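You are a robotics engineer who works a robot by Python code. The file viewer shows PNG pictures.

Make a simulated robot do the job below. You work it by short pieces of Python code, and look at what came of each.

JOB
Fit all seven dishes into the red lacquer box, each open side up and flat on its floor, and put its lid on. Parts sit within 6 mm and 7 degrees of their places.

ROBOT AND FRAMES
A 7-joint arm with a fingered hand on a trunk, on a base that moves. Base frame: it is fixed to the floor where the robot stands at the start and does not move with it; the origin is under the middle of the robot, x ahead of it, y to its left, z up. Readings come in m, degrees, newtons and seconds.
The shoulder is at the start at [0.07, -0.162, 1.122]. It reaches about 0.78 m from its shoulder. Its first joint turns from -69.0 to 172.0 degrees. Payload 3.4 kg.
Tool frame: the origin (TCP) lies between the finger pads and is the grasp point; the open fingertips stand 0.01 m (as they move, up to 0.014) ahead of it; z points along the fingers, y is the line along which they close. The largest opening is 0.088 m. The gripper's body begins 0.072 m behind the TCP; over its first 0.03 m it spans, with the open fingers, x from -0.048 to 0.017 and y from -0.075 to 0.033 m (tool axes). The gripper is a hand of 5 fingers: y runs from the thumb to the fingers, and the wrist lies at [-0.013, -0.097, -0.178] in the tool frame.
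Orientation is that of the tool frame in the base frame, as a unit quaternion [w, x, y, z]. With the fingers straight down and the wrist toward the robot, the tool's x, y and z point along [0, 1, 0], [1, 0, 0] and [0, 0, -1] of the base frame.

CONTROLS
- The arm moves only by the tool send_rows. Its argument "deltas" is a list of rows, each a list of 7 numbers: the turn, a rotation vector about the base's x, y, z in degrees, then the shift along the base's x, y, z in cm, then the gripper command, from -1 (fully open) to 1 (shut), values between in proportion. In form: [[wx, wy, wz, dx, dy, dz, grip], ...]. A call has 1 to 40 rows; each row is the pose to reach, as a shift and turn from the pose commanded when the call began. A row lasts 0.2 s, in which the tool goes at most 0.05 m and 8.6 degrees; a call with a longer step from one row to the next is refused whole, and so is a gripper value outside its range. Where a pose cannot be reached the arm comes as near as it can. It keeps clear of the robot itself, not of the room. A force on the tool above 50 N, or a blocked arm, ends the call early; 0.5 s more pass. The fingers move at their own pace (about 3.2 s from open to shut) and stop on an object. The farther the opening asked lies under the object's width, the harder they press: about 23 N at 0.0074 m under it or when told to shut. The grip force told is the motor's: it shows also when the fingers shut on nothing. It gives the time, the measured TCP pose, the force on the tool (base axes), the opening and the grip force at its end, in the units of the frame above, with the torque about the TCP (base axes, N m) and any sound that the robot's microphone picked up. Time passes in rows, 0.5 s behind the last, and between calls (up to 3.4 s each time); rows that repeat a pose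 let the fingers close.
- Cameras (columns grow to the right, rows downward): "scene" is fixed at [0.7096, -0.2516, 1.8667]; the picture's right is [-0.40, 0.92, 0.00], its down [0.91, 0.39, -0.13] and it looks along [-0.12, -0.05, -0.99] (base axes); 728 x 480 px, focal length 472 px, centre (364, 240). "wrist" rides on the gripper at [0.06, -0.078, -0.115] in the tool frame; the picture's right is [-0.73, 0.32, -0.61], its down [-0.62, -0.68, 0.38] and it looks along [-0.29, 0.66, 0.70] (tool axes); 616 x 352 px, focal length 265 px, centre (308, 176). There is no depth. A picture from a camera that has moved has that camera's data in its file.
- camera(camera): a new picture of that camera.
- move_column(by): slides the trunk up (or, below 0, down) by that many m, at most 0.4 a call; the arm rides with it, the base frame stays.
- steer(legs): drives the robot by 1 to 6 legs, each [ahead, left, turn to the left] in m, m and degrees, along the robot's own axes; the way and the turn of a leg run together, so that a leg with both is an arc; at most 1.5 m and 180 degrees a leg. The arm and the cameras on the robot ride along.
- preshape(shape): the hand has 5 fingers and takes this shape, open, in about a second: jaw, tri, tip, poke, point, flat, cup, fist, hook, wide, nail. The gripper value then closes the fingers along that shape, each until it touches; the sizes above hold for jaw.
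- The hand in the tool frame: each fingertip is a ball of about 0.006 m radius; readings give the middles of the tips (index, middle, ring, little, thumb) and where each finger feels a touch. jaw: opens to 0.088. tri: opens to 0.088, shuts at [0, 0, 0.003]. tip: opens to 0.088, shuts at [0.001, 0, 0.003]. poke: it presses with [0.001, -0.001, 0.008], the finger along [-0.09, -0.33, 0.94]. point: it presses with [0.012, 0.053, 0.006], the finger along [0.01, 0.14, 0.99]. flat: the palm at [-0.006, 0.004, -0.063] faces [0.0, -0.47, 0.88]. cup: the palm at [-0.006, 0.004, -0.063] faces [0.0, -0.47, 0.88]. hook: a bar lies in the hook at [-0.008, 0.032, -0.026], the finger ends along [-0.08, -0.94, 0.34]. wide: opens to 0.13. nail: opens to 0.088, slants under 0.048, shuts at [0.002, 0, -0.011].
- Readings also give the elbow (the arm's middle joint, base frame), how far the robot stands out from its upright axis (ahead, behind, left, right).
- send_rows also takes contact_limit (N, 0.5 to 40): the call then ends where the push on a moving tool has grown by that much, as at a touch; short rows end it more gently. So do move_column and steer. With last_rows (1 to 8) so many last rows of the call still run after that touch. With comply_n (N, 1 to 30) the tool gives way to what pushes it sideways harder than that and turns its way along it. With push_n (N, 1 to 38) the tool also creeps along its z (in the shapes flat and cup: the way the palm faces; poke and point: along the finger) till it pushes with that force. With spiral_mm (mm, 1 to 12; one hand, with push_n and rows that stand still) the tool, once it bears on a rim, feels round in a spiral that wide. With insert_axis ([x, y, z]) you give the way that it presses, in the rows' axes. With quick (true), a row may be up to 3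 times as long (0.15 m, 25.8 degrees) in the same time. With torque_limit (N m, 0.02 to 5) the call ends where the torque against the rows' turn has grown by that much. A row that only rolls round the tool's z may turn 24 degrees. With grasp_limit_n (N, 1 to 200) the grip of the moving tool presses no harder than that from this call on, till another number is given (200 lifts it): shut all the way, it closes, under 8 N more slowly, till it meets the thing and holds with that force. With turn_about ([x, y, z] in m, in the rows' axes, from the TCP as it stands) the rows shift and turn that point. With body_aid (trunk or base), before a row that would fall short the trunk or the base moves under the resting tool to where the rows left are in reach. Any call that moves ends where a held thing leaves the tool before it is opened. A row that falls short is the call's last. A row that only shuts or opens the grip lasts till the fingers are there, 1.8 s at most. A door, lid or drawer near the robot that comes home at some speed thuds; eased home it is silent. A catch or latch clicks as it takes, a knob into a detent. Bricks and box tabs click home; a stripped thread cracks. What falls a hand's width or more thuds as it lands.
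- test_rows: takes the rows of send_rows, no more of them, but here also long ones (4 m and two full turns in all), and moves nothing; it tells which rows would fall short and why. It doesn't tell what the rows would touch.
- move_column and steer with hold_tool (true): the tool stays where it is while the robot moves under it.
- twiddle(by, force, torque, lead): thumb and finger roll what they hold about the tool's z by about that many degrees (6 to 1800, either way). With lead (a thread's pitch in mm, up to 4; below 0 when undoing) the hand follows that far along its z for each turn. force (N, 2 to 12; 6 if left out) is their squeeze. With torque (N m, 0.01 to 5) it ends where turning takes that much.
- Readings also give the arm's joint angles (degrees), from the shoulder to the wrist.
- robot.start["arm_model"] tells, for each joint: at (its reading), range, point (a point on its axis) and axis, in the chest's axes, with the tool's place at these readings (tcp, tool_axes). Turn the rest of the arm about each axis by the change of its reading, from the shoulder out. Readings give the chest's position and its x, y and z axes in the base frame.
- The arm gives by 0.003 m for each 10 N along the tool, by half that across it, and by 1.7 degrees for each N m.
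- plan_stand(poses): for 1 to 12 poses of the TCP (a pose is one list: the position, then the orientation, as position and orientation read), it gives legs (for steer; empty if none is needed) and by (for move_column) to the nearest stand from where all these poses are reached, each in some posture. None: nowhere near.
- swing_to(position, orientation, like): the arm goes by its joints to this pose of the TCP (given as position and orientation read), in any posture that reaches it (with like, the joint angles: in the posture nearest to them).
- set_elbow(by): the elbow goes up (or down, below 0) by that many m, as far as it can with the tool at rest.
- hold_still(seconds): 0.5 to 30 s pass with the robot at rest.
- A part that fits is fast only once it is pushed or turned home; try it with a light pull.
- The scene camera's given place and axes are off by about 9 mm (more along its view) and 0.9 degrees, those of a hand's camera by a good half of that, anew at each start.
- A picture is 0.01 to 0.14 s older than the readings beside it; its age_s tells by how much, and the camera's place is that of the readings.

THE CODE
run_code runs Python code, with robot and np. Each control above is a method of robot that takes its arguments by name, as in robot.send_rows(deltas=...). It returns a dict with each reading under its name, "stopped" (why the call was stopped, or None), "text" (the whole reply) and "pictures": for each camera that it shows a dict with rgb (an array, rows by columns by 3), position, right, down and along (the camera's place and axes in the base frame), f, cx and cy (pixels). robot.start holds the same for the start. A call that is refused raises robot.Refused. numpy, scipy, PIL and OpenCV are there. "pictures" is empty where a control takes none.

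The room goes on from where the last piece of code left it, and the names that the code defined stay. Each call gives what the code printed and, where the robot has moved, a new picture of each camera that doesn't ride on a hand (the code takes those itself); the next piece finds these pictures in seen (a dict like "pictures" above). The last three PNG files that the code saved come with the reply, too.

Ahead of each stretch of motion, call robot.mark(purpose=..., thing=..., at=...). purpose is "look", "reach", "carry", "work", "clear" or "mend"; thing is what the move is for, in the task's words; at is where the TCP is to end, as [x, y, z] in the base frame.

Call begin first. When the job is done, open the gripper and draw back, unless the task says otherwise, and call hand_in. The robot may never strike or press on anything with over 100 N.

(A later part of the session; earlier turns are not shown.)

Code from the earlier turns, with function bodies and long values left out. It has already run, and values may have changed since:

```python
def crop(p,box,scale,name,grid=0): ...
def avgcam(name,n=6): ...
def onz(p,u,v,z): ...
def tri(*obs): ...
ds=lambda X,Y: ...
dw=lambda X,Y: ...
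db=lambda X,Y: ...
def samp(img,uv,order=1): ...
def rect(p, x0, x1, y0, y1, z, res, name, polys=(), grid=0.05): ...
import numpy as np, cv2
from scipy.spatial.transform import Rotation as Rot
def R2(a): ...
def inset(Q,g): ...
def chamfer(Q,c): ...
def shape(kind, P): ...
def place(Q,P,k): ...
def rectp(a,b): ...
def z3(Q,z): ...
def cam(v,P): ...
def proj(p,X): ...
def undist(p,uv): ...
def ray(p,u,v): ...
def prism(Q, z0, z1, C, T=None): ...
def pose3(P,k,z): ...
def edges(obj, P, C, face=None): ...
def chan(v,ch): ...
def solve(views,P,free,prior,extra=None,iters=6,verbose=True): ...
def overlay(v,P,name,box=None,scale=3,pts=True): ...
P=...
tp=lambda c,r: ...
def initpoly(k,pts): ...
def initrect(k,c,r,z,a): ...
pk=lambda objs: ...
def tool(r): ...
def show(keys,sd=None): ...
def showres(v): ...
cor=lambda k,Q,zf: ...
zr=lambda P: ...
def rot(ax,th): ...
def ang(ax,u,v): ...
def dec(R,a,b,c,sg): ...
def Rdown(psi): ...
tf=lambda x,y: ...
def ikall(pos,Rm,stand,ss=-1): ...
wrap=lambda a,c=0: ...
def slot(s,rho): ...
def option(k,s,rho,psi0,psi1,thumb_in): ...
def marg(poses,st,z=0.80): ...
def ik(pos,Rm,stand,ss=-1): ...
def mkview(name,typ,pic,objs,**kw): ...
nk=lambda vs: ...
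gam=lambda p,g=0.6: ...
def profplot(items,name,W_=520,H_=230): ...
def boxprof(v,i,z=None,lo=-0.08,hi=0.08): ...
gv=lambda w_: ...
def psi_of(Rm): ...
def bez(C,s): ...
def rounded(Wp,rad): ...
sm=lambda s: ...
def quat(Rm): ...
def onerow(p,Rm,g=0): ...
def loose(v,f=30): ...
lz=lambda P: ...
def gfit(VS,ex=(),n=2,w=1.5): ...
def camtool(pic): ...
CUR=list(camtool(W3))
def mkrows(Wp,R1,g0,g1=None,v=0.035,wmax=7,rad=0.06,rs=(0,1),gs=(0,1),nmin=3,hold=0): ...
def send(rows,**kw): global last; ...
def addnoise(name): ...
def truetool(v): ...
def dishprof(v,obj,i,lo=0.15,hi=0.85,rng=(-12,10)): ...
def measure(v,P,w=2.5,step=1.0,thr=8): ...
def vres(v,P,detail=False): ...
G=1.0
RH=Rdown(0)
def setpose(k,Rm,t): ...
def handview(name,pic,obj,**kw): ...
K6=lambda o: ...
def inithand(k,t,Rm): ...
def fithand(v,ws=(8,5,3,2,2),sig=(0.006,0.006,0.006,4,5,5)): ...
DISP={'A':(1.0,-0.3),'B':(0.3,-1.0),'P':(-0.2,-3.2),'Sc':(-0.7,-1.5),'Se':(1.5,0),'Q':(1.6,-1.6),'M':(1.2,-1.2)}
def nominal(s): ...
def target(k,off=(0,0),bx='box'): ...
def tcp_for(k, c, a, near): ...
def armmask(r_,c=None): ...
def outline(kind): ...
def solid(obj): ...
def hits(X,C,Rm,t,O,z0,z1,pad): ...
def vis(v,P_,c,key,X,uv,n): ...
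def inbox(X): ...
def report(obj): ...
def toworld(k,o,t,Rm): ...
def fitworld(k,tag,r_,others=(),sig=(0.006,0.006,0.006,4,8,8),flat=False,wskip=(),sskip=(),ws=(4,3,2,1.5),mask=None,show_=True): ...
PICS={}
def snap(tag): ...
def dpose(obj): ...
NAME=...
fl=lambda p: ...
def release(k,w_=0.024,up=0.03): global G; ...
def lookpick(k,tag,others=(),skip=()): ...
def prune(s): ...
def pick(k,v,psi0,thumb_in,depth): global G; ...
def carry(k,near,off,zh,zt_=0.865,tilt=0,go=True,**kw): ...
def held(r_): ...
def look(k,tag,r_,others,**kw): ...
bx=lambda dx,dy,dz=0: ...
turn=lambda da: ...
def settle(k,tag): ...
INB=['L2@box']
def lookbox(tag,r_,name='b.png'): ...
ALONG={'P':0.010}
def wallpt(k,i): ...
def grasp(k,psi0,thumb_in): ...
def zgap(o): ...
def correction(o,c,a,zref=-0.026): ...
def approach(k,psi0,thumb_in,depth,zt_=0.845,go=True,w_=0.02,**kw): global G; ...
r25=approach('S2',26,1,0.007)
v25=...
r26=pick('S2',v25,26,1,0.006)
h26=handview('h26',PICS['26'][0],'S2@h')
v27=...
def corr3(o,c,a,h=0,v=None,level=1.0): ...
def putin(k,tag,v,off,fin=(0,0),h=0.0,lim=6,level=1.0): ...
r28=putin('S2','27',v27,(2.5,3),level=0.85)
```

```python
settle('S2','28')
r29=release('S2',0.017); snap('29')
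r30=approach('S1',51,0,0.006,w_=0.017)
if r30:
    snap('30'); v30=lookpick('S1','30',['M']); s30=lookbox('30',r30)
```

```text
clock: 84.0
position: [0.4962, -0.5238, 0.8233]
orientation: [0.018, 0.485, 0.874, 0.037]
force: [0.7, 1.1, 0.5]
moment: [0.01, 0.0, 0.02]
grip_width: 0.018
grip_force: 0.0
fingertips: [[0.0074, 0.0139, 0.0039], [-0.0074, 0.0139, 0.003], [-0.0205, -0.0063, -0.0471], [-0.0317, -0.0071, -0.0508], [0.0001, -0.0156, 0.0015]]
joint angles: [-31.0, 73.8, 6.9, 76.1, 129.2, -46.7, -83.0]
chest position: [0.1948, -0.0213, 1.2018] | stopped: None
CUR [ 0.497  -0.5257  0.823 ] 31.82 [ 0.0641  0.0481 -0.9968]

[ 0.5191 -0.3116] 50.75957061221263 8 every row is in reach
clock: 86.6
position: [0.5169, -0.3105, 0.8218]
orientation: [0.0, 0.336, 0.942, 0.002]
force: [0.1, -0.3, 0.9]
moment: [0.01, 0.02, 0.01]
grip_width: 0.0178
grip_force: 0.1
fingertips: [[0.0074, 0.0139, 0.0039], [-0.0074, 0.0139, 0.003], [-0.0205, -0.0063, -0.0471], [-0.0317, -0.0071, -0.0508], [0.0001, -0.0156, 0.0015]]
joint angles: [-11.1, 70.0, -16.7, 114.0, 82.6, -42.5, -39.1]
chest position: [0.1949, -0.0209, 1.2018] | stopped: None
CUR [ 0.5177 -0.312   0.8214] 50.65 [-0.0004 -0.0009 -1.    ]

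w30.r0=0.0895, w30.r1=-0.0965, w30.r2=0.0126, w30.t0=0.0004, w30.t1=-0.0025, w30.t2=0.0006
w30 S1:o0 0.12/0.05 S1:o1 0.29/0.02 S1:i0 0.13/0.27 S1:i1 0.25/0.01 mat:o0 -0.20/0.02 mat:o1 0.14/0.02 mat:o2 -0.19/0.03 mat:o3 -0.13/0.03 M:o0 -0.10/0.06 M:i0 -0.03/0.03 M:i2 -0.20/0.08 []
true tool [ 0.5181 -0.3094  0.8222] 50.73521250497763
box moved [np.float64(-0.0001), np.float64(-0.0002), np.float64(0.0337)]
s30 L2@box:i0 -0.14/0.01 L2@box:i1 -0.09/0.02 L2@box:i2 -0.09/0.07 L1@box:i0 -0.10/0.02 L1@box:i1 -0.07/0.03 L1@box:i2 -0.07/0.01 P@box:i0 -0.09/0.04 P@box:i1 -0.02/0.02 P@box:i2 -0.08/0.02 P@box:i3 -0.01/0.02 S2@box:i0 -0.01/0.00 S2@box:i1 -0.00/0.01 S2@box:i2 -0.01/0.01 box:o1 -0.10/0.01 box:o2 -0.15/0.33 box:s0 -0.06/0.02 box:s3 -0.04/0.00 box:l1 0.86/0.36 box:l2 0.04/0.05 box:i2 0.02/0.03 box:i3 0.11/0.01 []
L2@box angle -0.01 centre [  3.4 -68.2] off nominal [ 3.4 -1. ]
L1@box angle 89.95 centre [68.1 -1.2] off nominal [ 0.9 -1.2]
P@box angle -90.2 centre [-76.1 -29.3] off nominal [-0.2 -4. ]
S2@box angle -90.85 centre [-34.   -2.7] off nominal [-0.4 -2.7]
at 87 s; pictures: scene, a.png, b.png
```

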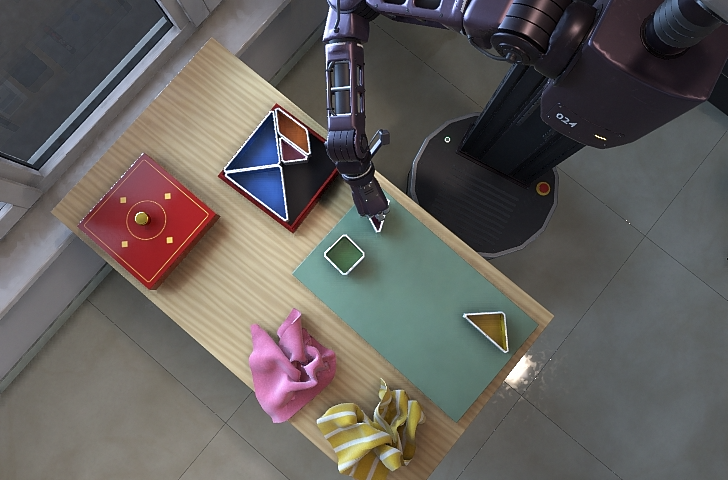

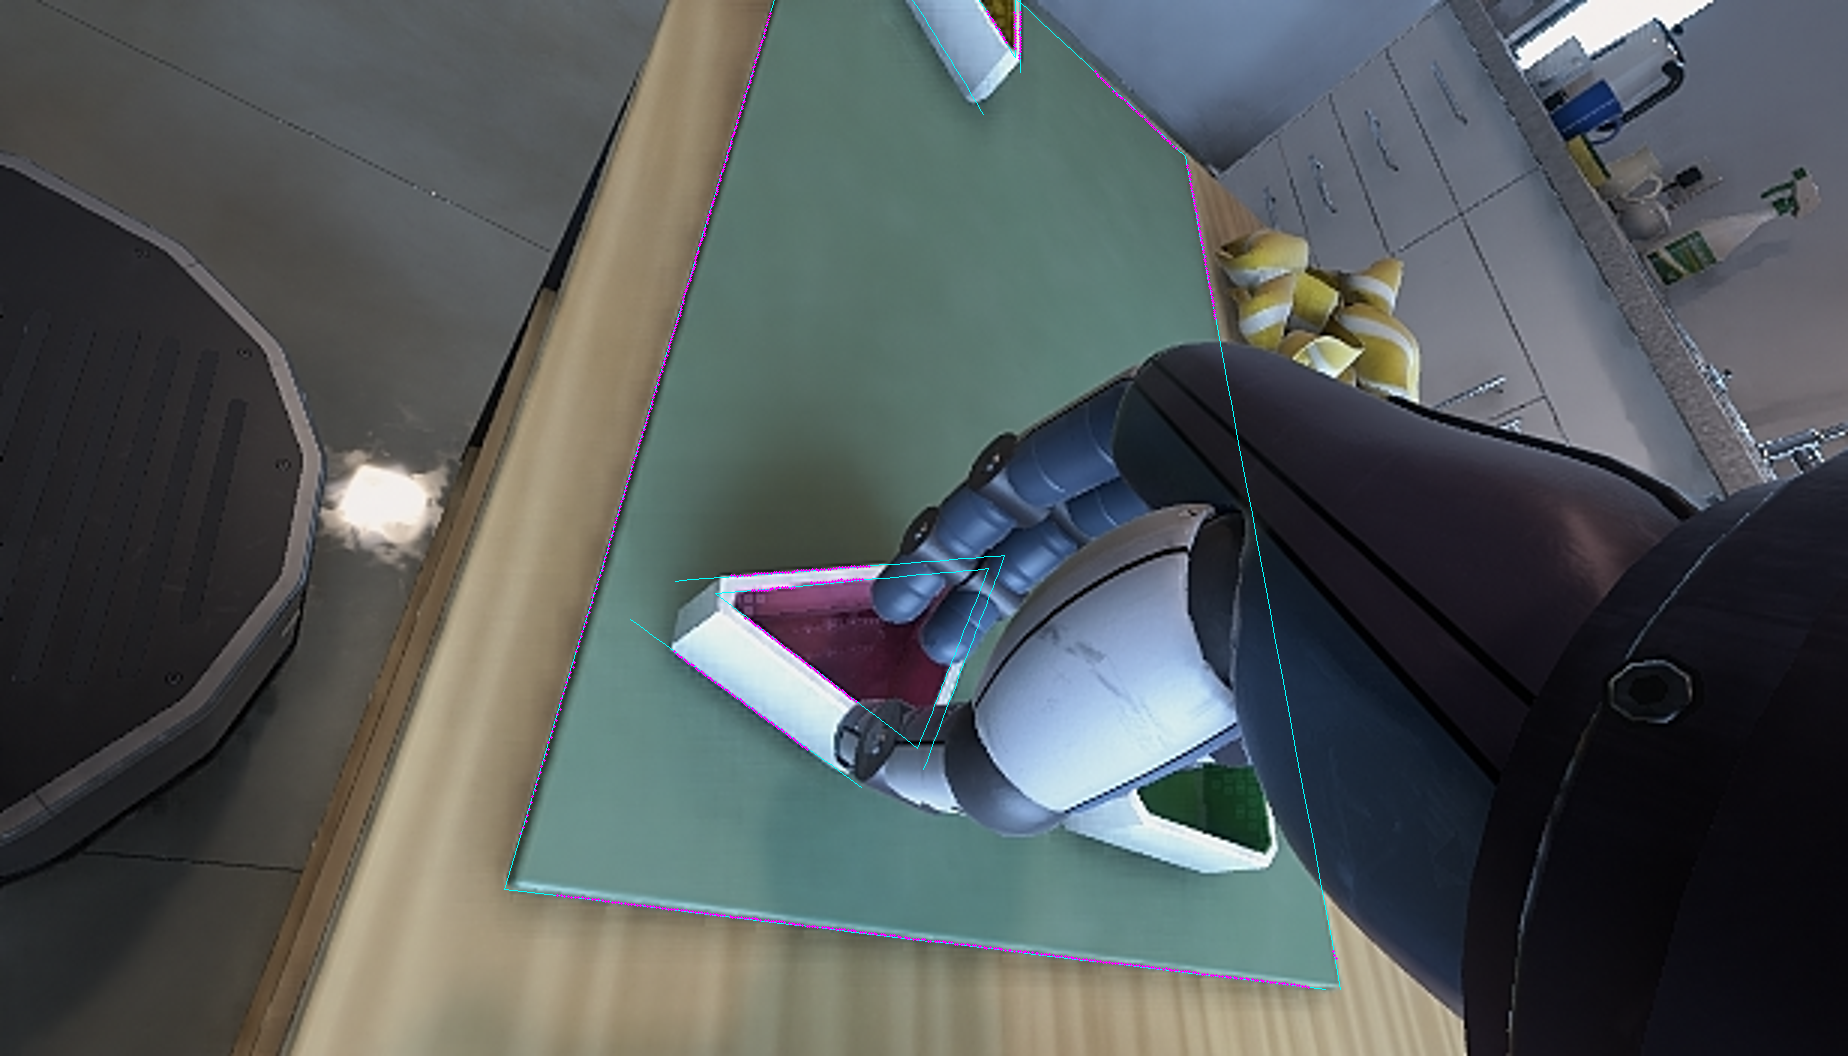

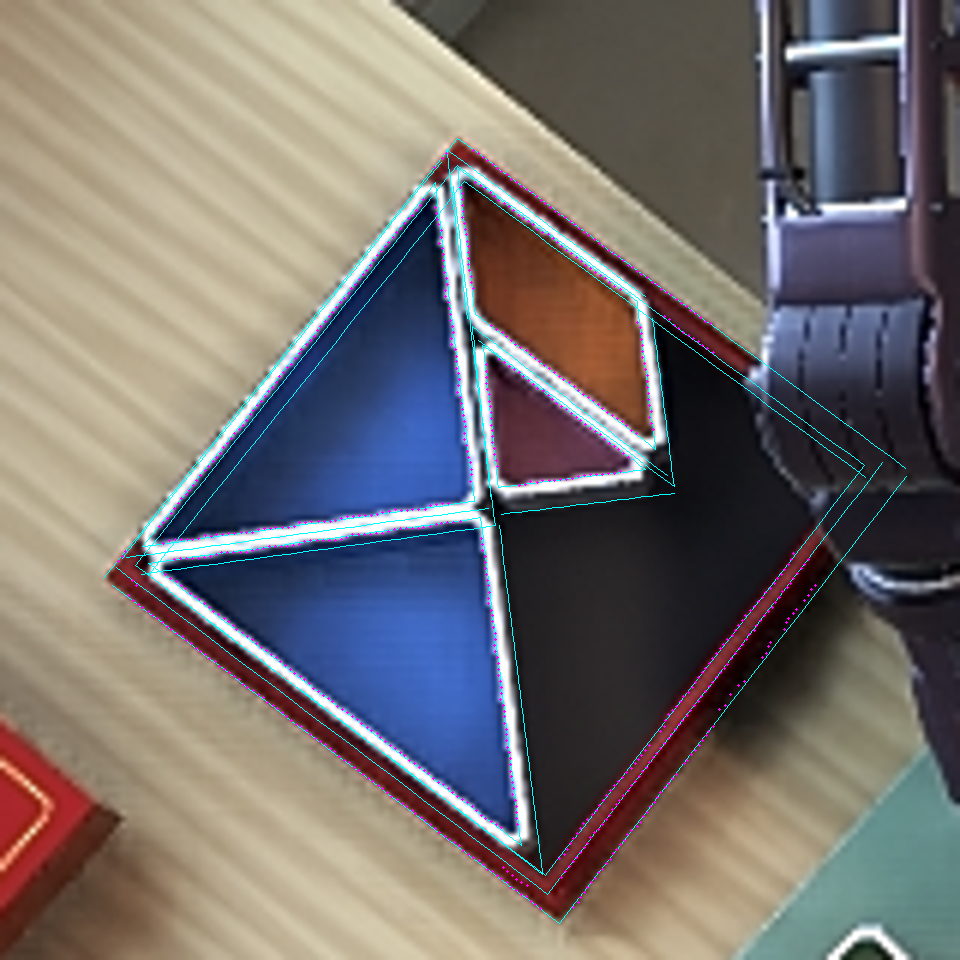

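```python
DISP['Se']=(1.5,0.2)
r31=pick('S1',v30,51,0,0.006); snap('31')
h31=handview('h31',PICS['31'][0],'S1@h'); fithand(h31,ws=(10,8,5,3,2,2),sig=(0.002,0.002,0.002,3,1,1)); overlay(h31,P,'c.png',None,2)
if held(r31):
    r32=carry('S1',31,(-4,-3),0.837,zt_=0.85)
    if r32: snap('32'); v32,s32=look('S1','32',r32,INB)
```

```text
clock: 89.2
position: [0.5166, -0.3128, 0.7952]
orientation: [0.0, 0.336, 0.942, 0.002]
force: [-1.0, 0.5, 0.0]
moment: [0.03, -0.05, 0.02]
grip_width: 0.0002
grip_force: 22.8
fingertips: [[0.0077, 0.0031, 0.003], [-0.0078, 0.0036, 0.0025], [-0.0213, -0.0059, -0.0507], [-0.0298, -0.0067, -0.0546], [0.0004, -0.0073, 0.0016]]
touch: [[0.0062, 0.0003, 0.0029], [-0.0078, -0.0005, 0.0024], -, -, [0.0, -0.0024, 0.0031]]
joint angles: [-9.9, 66.2, -19.0, 109.5, 82.2, -42.3, -43.4]
chest position: [0.1947, -0.0199, 1.2024] | stopped: None
CUR [ 0.5187 -0.3135  0.7958] 50.64 [-0.0007  0.     -1.    ]

S1@h.x=0.0176(0.0010), S1@h.y=0.0003(0.0003), S1@h.z=0.0064(0.0015), S1@h.a=137.0406(0.4530), S1@h.rx=-0.1069(0.8145), S1@h.ry=1.4854(0.6559)
h31 S1@h:o0 0.03/0.07 S1@h:o1 0.32/0.01 S1@h:i0 -0.03/0.35 S1@h:i1 -0.25/0.03 []
[ 0.5622 -0.486 ] 29.065732142884144 9 every row is in reach
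clock: 91.4
position: [0.5615, -0.4851, 0.8345]
orientation: [0.0, 0.504, 0.864, 0.001]
force: [-0.4, -0.5, -0.4]
moment: [-0.04, 0.01, 0.01]
grip_width: 0.0002
grip_force: 23.3
fingertips: [[0.0077, 0.0031, 0.003], [-0.0078, 0.0036, 0.0025], [-0.0211, -0.0037, -0.0551], [-0.0308, -0.0048, -0.0585], [0.0004, -0.0073, 0.0016]]
touch: [[0.0065, -0.0004, 0.0028], [-0.0082, 0.0009, 0.0018], -, -, [0.0003, -0.0029, 0.0014]]
joint angles: [-6.0, 70.8, -8.2, 82.6, 102.8, -47.8, -54.4]
chest position: [0.1949, -0.0203, 1.2023] | stopped: None
CUR [ 0.562  -0.4877  0.8348] 29.25 [-0.0014  0.0006 -1.    ]

S1@h.x=0.0174(0.0018), S1@h.y=0.0008(0.0004), S1@h.z=0.0052(0.0030), S1@h.a=135.4911(1.0005), S1@h.rx=-2.8970(1.5862), S1@h.ry=8.5488(1.1912)
h32 S1@h:o0 -0.52/0.01 S1@h:o1 0.04/0.00 S1@h:i0 0.49/0.04 S1@h:i1 -0.03/0.00 []
S1@32.x=0.5784(0.0003), S1@32.y=-0.4772(0.0002), S1@32.z=0.8387(0.0005), S1@32.a=164.7309(0.3590), S1@32.rx=-7.1913(0.6883), S1@32.ry=6.4955(0.6964), w32.r0=0.1155(0.0713), w32.r1=-0.0956(0.0712), w32.r2=-0.0084(0.0360), w32.t0=0.0001(0.0003), w32.t1=-0.0011(0.0003), w32.t2=-0.0005(0.0003)
w32 S1@32:o0 0.03/0.05 S1@32:o1 0.39/0.01 S1@32:i0 0.97/0.01 S1@32:i1 0.07/0.02 box:s2 -0.10/0.02 L1@box:o1 -0.10/0.06 L1@box:p0 -0.34/0.05 L1@box:i0 0.10/0.00 L1@box:i1 -0.06/0.02 S2@box:o2 0.42/0.09 mat:o0 0.16/0.00 mat:o1 0.09/0.02 []
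s32 S1@32:o1 0.11/0.02 S1@32:o2 0.14/0.09 S1@32:i0 0.10/0.04 S1@32:i1 -0.07/0.02 S1@32:i2 0.18/0.16 []
S1@32 angle in box 178.62 centre [49.3 81.7] target [52.1 84.3]
[[91.1 89.9 71.2 89.  86.1 45.7]
 [88.5 96.4 70.4 86.5 92.6 45. ]
 [10.6 98.7 76.4  8.5 94.9 50.9]
 [ 7.8 92.4 77.6  5.7 88.6 52.1]
 [45.2 53.4 80.4 43.2 49.6 54.9]
 [52.2 53.2 79.9 50.2 49.4 54.4]]
at 91 s; pictures: scene, c.png, a.png, b.png
```

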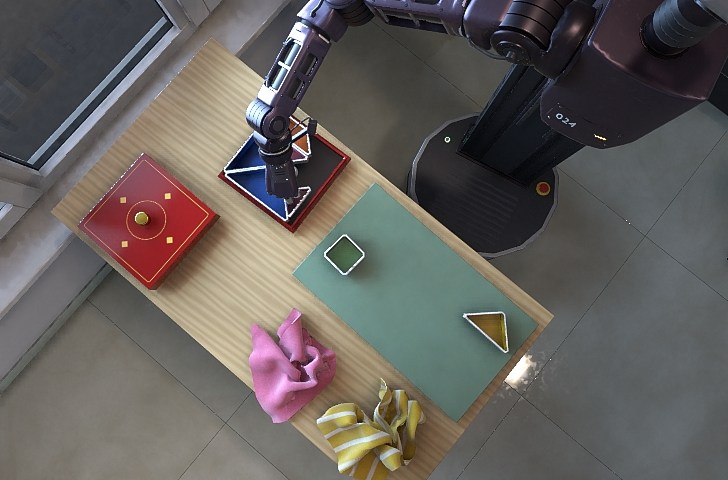

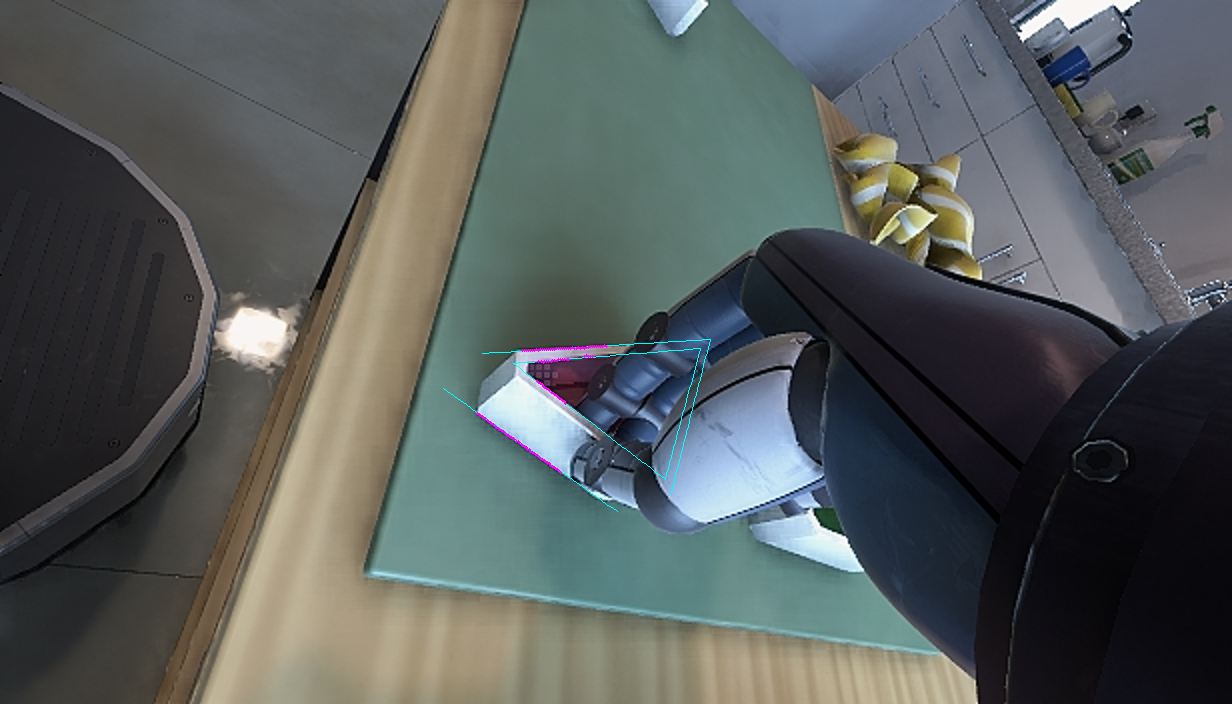

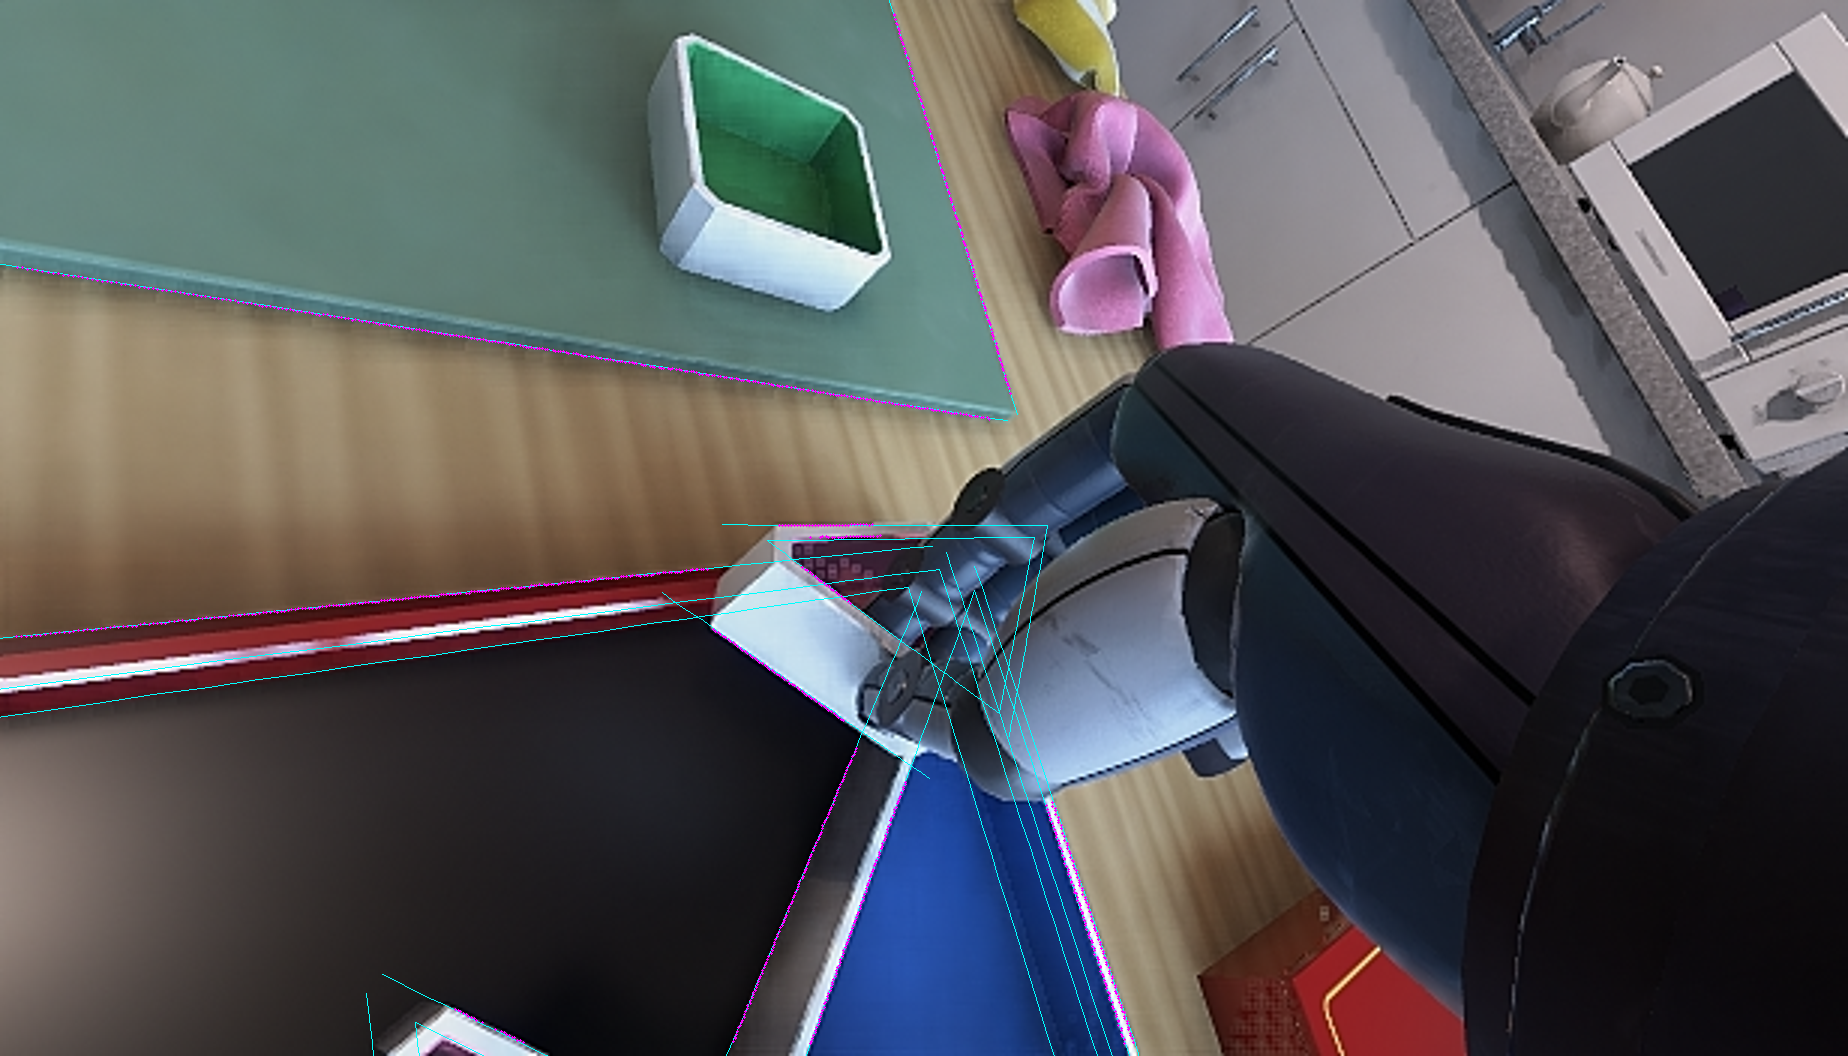

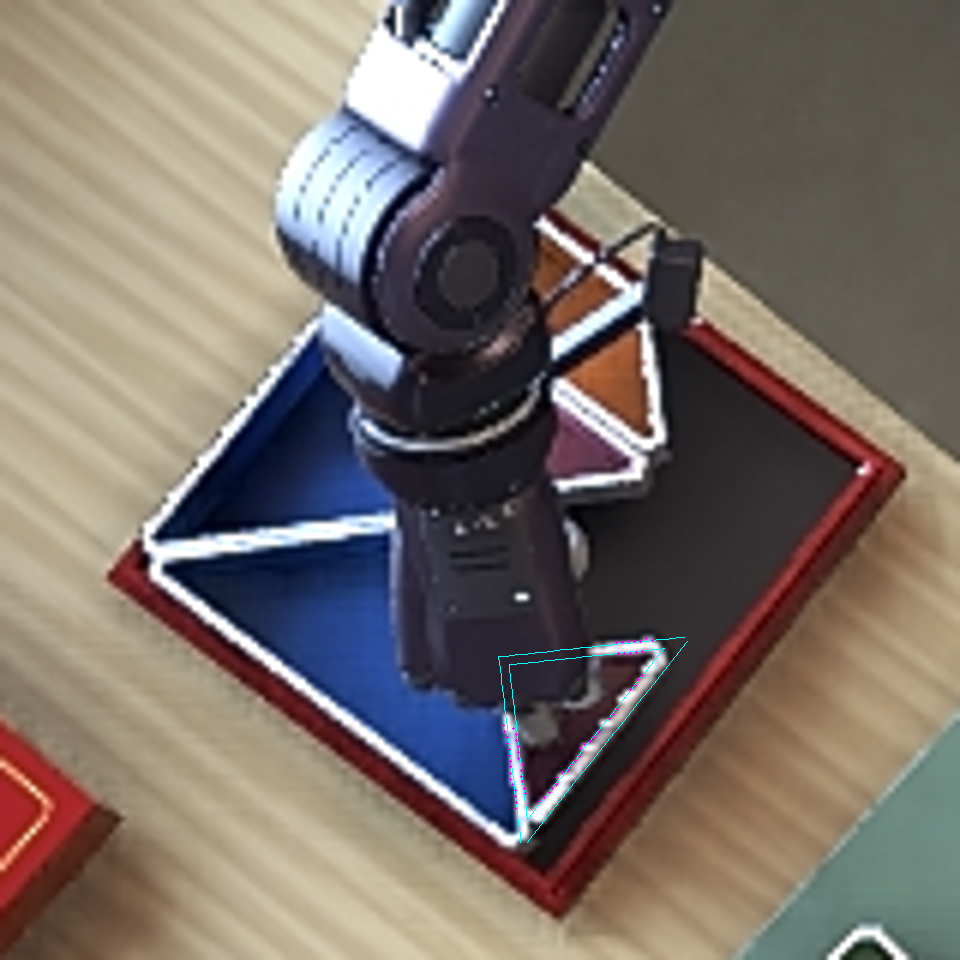

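```python
r33=putin('S1','32',v32,(-4,-3),level=0.85); snap('33'); v33,s33=look('S1','33',r33,INB)
```

```text
move mm [ -0.6   0.  -41.2] [  4.    2.  -41.2]
every row is in reach
clock: 94.1
position: [0.5669, -0.484, 0.7951]
orientation: [0.013, 0.492, 0.868, 0.071]
force: [-2.1, -3.8, 0.2]
moment: [-0.05, 0.01, -0.01]
grip_width: 0.0002
grip_force: 23.5
fingertips: [[0.0077, 0.0031, 0.003], [-0.0078, 0.0036, 0.0025], [-0.0211, -0.0037, -0.0551], [-0.0308, -0.0048, -0.0585], [0.0004, -0.0073, 0.0016]]
touch: [[0.0074, 0.0003, 0.0031], [-0.008, -0.0004, 0.0028], -, -, [0.0, -0.0025, 0.0027]]
joint angles: [-1.7, 60.2, -6.2, 69.8, 109.0, -52.8, -71.5]
chest position: [0.1939, -0.0215, 1.2016] | stopped: None
CUR [ 0.5679 -0.4845  0.7953] 30.41 [ 0.0914  0.1078 -0.99  ]

S1@h.x=0.0172(0.0018), S1@h.y=0.0009(0.0004), S1@h.z=0.0049(0.0030), S1@h.a=136.6885(0.9494), S1@h.rx=-1.2428(1.4715), S1@h.ry=8.8495(1.2478)
h33 S1@h:o0 -0.38/0.01 S1@h:o1 0.06/0.03 S1@h:i0 0.43/0.10 S1@h:i1 -0.05/0.04 []
S1@33.x=0.5825(0.0003), S1@33.y=-0.4751(0.0002), S1@33.z=0.8012(0.0004), S1@33.a=165.9524(0.3207), S1@33.rx=-0.9637(0.6647), S1@33.ry=0.4018(0.6005), w33.r0=0.0023(0.0691), w33.r1=-0.1332(0.0689), w33.r2=0.0270(0.0315), w33.t0=-0.0002(0.0003), w33.t1=-0.0000(0.0002), w33.t2=0.0007(0.0006)
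w33 S1@33:o0 -0.22/0.06 S1@33:o1 0.48/0.04 S1@33:i0 0.41/0.23 S1@33:i1 -0.28/0.01 box:t2 0.01/0.01 L1@box:o1 0.55/0.02 L1@box:p0 -0.32/0.02 L1@box:i0 0.35/0.05 L1@box:i1 -0.19/0.05 mat:o0 0.15/0.00 mat:o1 0.09/0.00 []
s33 S1@33:o1 0.00/0.03 S1@33:o2 -0.10/0.03 S1@33:i0 0.01/0.04 S1@33:i1 -0.04/0.02 S1@33:i2 0.14/0.01 []
S1@33 angle in box 179.85 centre [52.8 84.7] target [52.1 84.3]
[[ 94.6  94.2  38.1  94.5  93.8  12.3]
 [ 91.9 100.7  38.   91.8 100.2  12.2]
 [ 13.7 100.9  38.2  13.6 100.5  12.4]
 [ 11.   94.5  38.3  10.9  94.   12.5]
 [ 49.2  56.1  38.9  49.1  55.6  13.1]
 [ 56.2  56.1  38.9  56.1  55.6  13.1]]
at 94 s; pictures: scene, a.png, b.png
```

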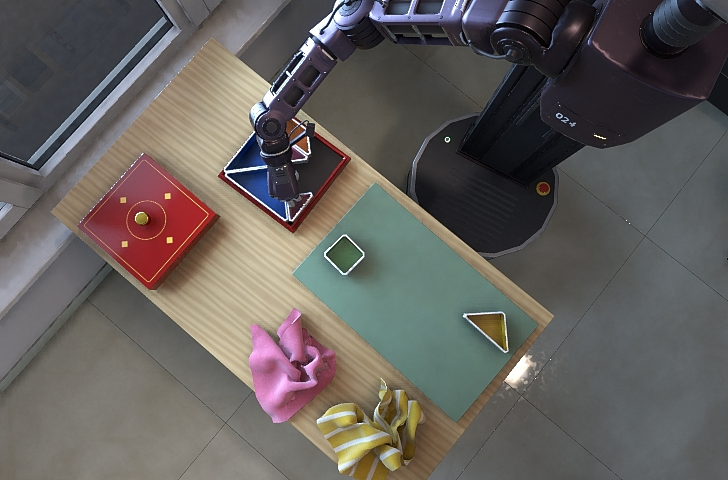

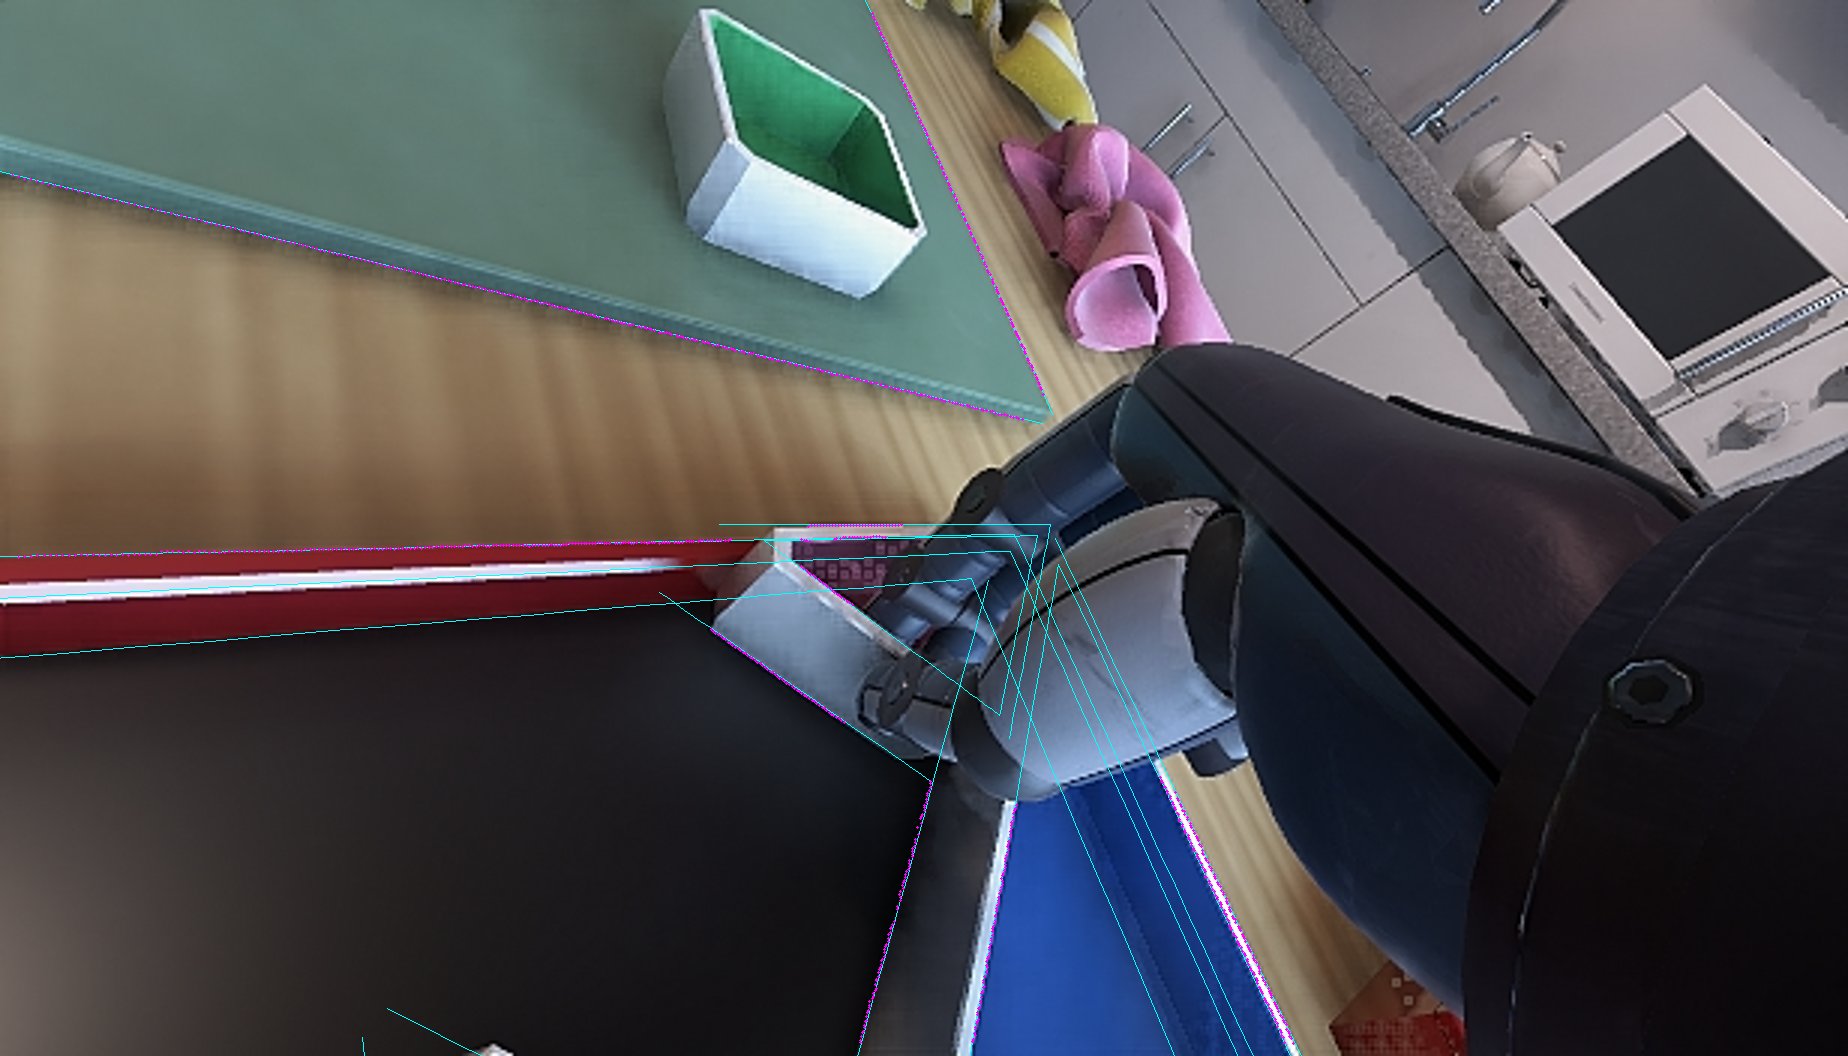

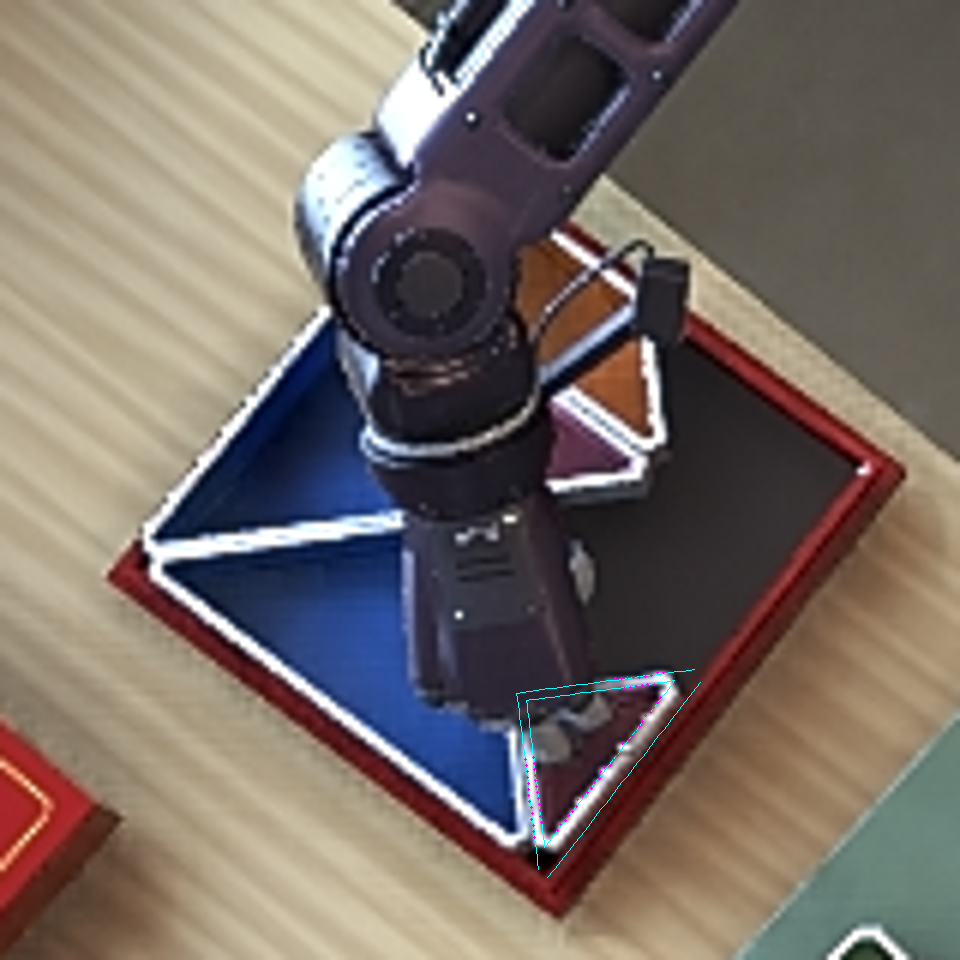

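```python
settle('S1','33')
r34=release('S1',0.016); snap('34')
TILT=-13
Rg=lambda ps:Rdown(ps)@Rot.from_rotvec([np.radians(TILT),0,0]).as_matrix()
def approach(k,psi0,thumb_in,depth,zt_=0.845,go=True,w_=0.02,**kw):
    global G
    g,ps=grasp(k,psi0,thumb_in); zh=zr(P)+0.024
    rows=mkrows([(*CUR[0][:2],max(zt_,CUR[0][2])),(*g,zt_),(*g,zh)],Rg(ps),G,gv(w_),v=0.045,wmax=7.5,rad=0.08,gs=(0.2,0.3),**kw)
    t_=robot.test_rows(deltas=rows+[list(np.array(rows[-1])+[0,0,0,0,0,-(2.4+depth*100),0])])['text'].split('\n')[0]; print(g,ps,len(rows),t_)
    if go and t_.startswith('every'):
        robot.mark(purpose='reach',thing=NAME[k],at=fl([*g,zr(P)-depth])); G=gv(w_); return send(rows)
def pick(k,v,psi0,thumb_in,depth):
    global G
    t,Rm=truetool(v); CUR[0]=t; CUR[1]=Rm; g,ps=grasp(k,psi0,thumb_in)
    rows=mkrows([(*g,zr(P)+0.014),(*g,zr(P)-depth)],Rg(ps),G,v=0.01,rad=0.01); rows.append(rows[-1][:6]+[1.0]); G=1.0
    r_=send(rows); inithand(k,np.array([*g,zr(P)-depth]),Rg(ps)); return r_
def carry(k,near,off,h,zt_=0.85,go=True,**kw):
    c,a=target(k,off); sym={'Q':90,'P':180}.get(k,360); Rd,td=pose3(P,k+'@h',0)
    a=near+P[k+'@h.a']+(a-P[k+'@h.a']-near+sym/2)%sym-sym/2
    Rw=Rot.from_rotvec([0,0,np.radians(a)]).as_matrix()@Rd.T; p=np.r_[c,P['zt']+P['fl2']+P['H']]-Rw@td; R_=Rw@RH
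    rows=mkrows([(*CUR[0][:2],zt_),(*p[:2],zt_),p+[0,0,h]],R_,G,v=0.04,wmax=7,rad=0.05,rs=(0.1,0.95),**kw)
    t_=robot.test_rows(deltas=rows+[list(np.array(rows[-1])+[0,0,0,0,0,-h*100,0])])['text'].split('\n')[0]; print(p,psi_of(R_),len(rows),t_)
    if go and t_.startswith('every'):
        robot.mark(purpose='carry',thing=NAME[k],at=fl(p)); return send(rows)
r35=approach('Q',-22,0,0.007,w_=0.022)
if r35:
    snap('35'); v35=lookpick('Q','35'); s35=lookbox('35',r35)
```

```text
clock: 96.1
position: [0.5667, -0.4832, 0.8246]
orientation: [0.013, 0.492, 0.868, 0.071]
force: [0.3, -0.5, 0.2]
moment: [-0.02, 0.0, 0.02]
grip_width: 0.0157
grip_force: 0.0
fingertips: [[0.0074, 0.013, 0.0035], [-0.0078, 0.0139, 0.0023], [-0.0209, -0.0059, -0.0469], [-0.0309, -0.0071, -0.0526], [-0.0006, -0.0153, 0.0038]]
joint angles: [-5.4, 64.2, -3.3, 75.4, 110.0, -52.4, -67.0]
chest position: [0.1943, -0.021, 1.2016] | stopped: None
CUR [ 0.566  -0.4833  0.8239] 30.47 [ 0.0894  0.109  -0.99  ]

[ 0.617  -0.3184] -21.77428846712391 11 every row is in reach
clock: 98.8
position: [0.617, -0.3185, 0.8252]
orientation: [0.095, 0.822, 0.558, 0.062]
force: [0.2, 0.2, -1.0]
moment: [0.04, 0.0, 0.0]
grip_width: 0.0202
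grip_force: 0.1
fingertips: [[0.0068, 0.016, 0.0029], [-0.0082, 0.0161, 0.0039], [-0.0209, -0.0059, -0.0469], [-0.031, -0.0071, -0.0529], [0.0, -0.0185, 0.0028]]
joint angles: [-6.5, 30.0, -7.2, 119.5, -1.1, -65.8, 39.8]
chest position: [0.1938, -0.0186, 1.2009] | stopped: None
CUR [ 0.6168 -0.3178  0.8246] -21.75 [ 0.2048 -0.0859 -0.975 ]

w35.r0=0.0265, w35.r1=0.0483, w35.r2=-0.0049, w35.t0=0.0018, w35.t1=-0.0007, w35.t2=0.0022
w35 Q:o0 0.84/0.05 Q:p2 -0.20/0.02 Q:i0 -0.24/0.00 Q:i2 0.22/0.00 Q:i3 -0.10/0.09 mat:o0 -0.08/0.02 mat:o1 0.07/0.01 []
true tool [ 0.6186 -0.3202  0.8251] -21.745953297485404
box moved [np.float64(0.0001), np.float64(0.0002), np.float64(-0.0078)]
s35 L2@box:i0 -0.14/0.01 L2@box:i1 -0.09/0.02 L2@box:i2 -0.09/0.07 L1@box:i0 -0.10/0.00 L1@box:i1 -0.07/0.00 L1@box:i2 -0.07/0.02 P@box:i0 -0.08/0.02 P@box:i1 -0.05/0.03 P@box:i2 -0.08/0.02 P@box:i3 -0.05/0.05 S2@box:i0 0.01/0.00 S2@box:i1 0.01/0.00 S2@box:i2 0.01/0.00 S1@box:i0 -0.11/0.01 S1@box:i1 -0.10/0.01 S1@box:i2 -0.05/0.03 box:o1 -0.12/0.02 box:o2 0.04/0.03 box:s0 0.03/0.01 box:s3 -0.01/0.03 box:l1 0.84/0.38 box:l2 -0.13/0.00 box:i2 0.11/0.10 box:i3 0.06/0.02 []
L2@box angle -0.01 centre [  3.4 -68.4] off nominal [ 3.4 -1.2]
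L1@box angle 89.93 centre [68.1 -1.4] off nominal [ 0.8 -1.4]
P@box angle -90.24 centre [-76.2 -29.6] off nominal [-0.3 -4.3]
S2@box angle -90.76 centre [-34.  -3.] off nominal [-0.5 -3. ]
S1@box angle 180.12 centre [53.8 84.3] off nominal [3.2 0.2]
at 99 s; pictures: scene, a.png, b.png
```

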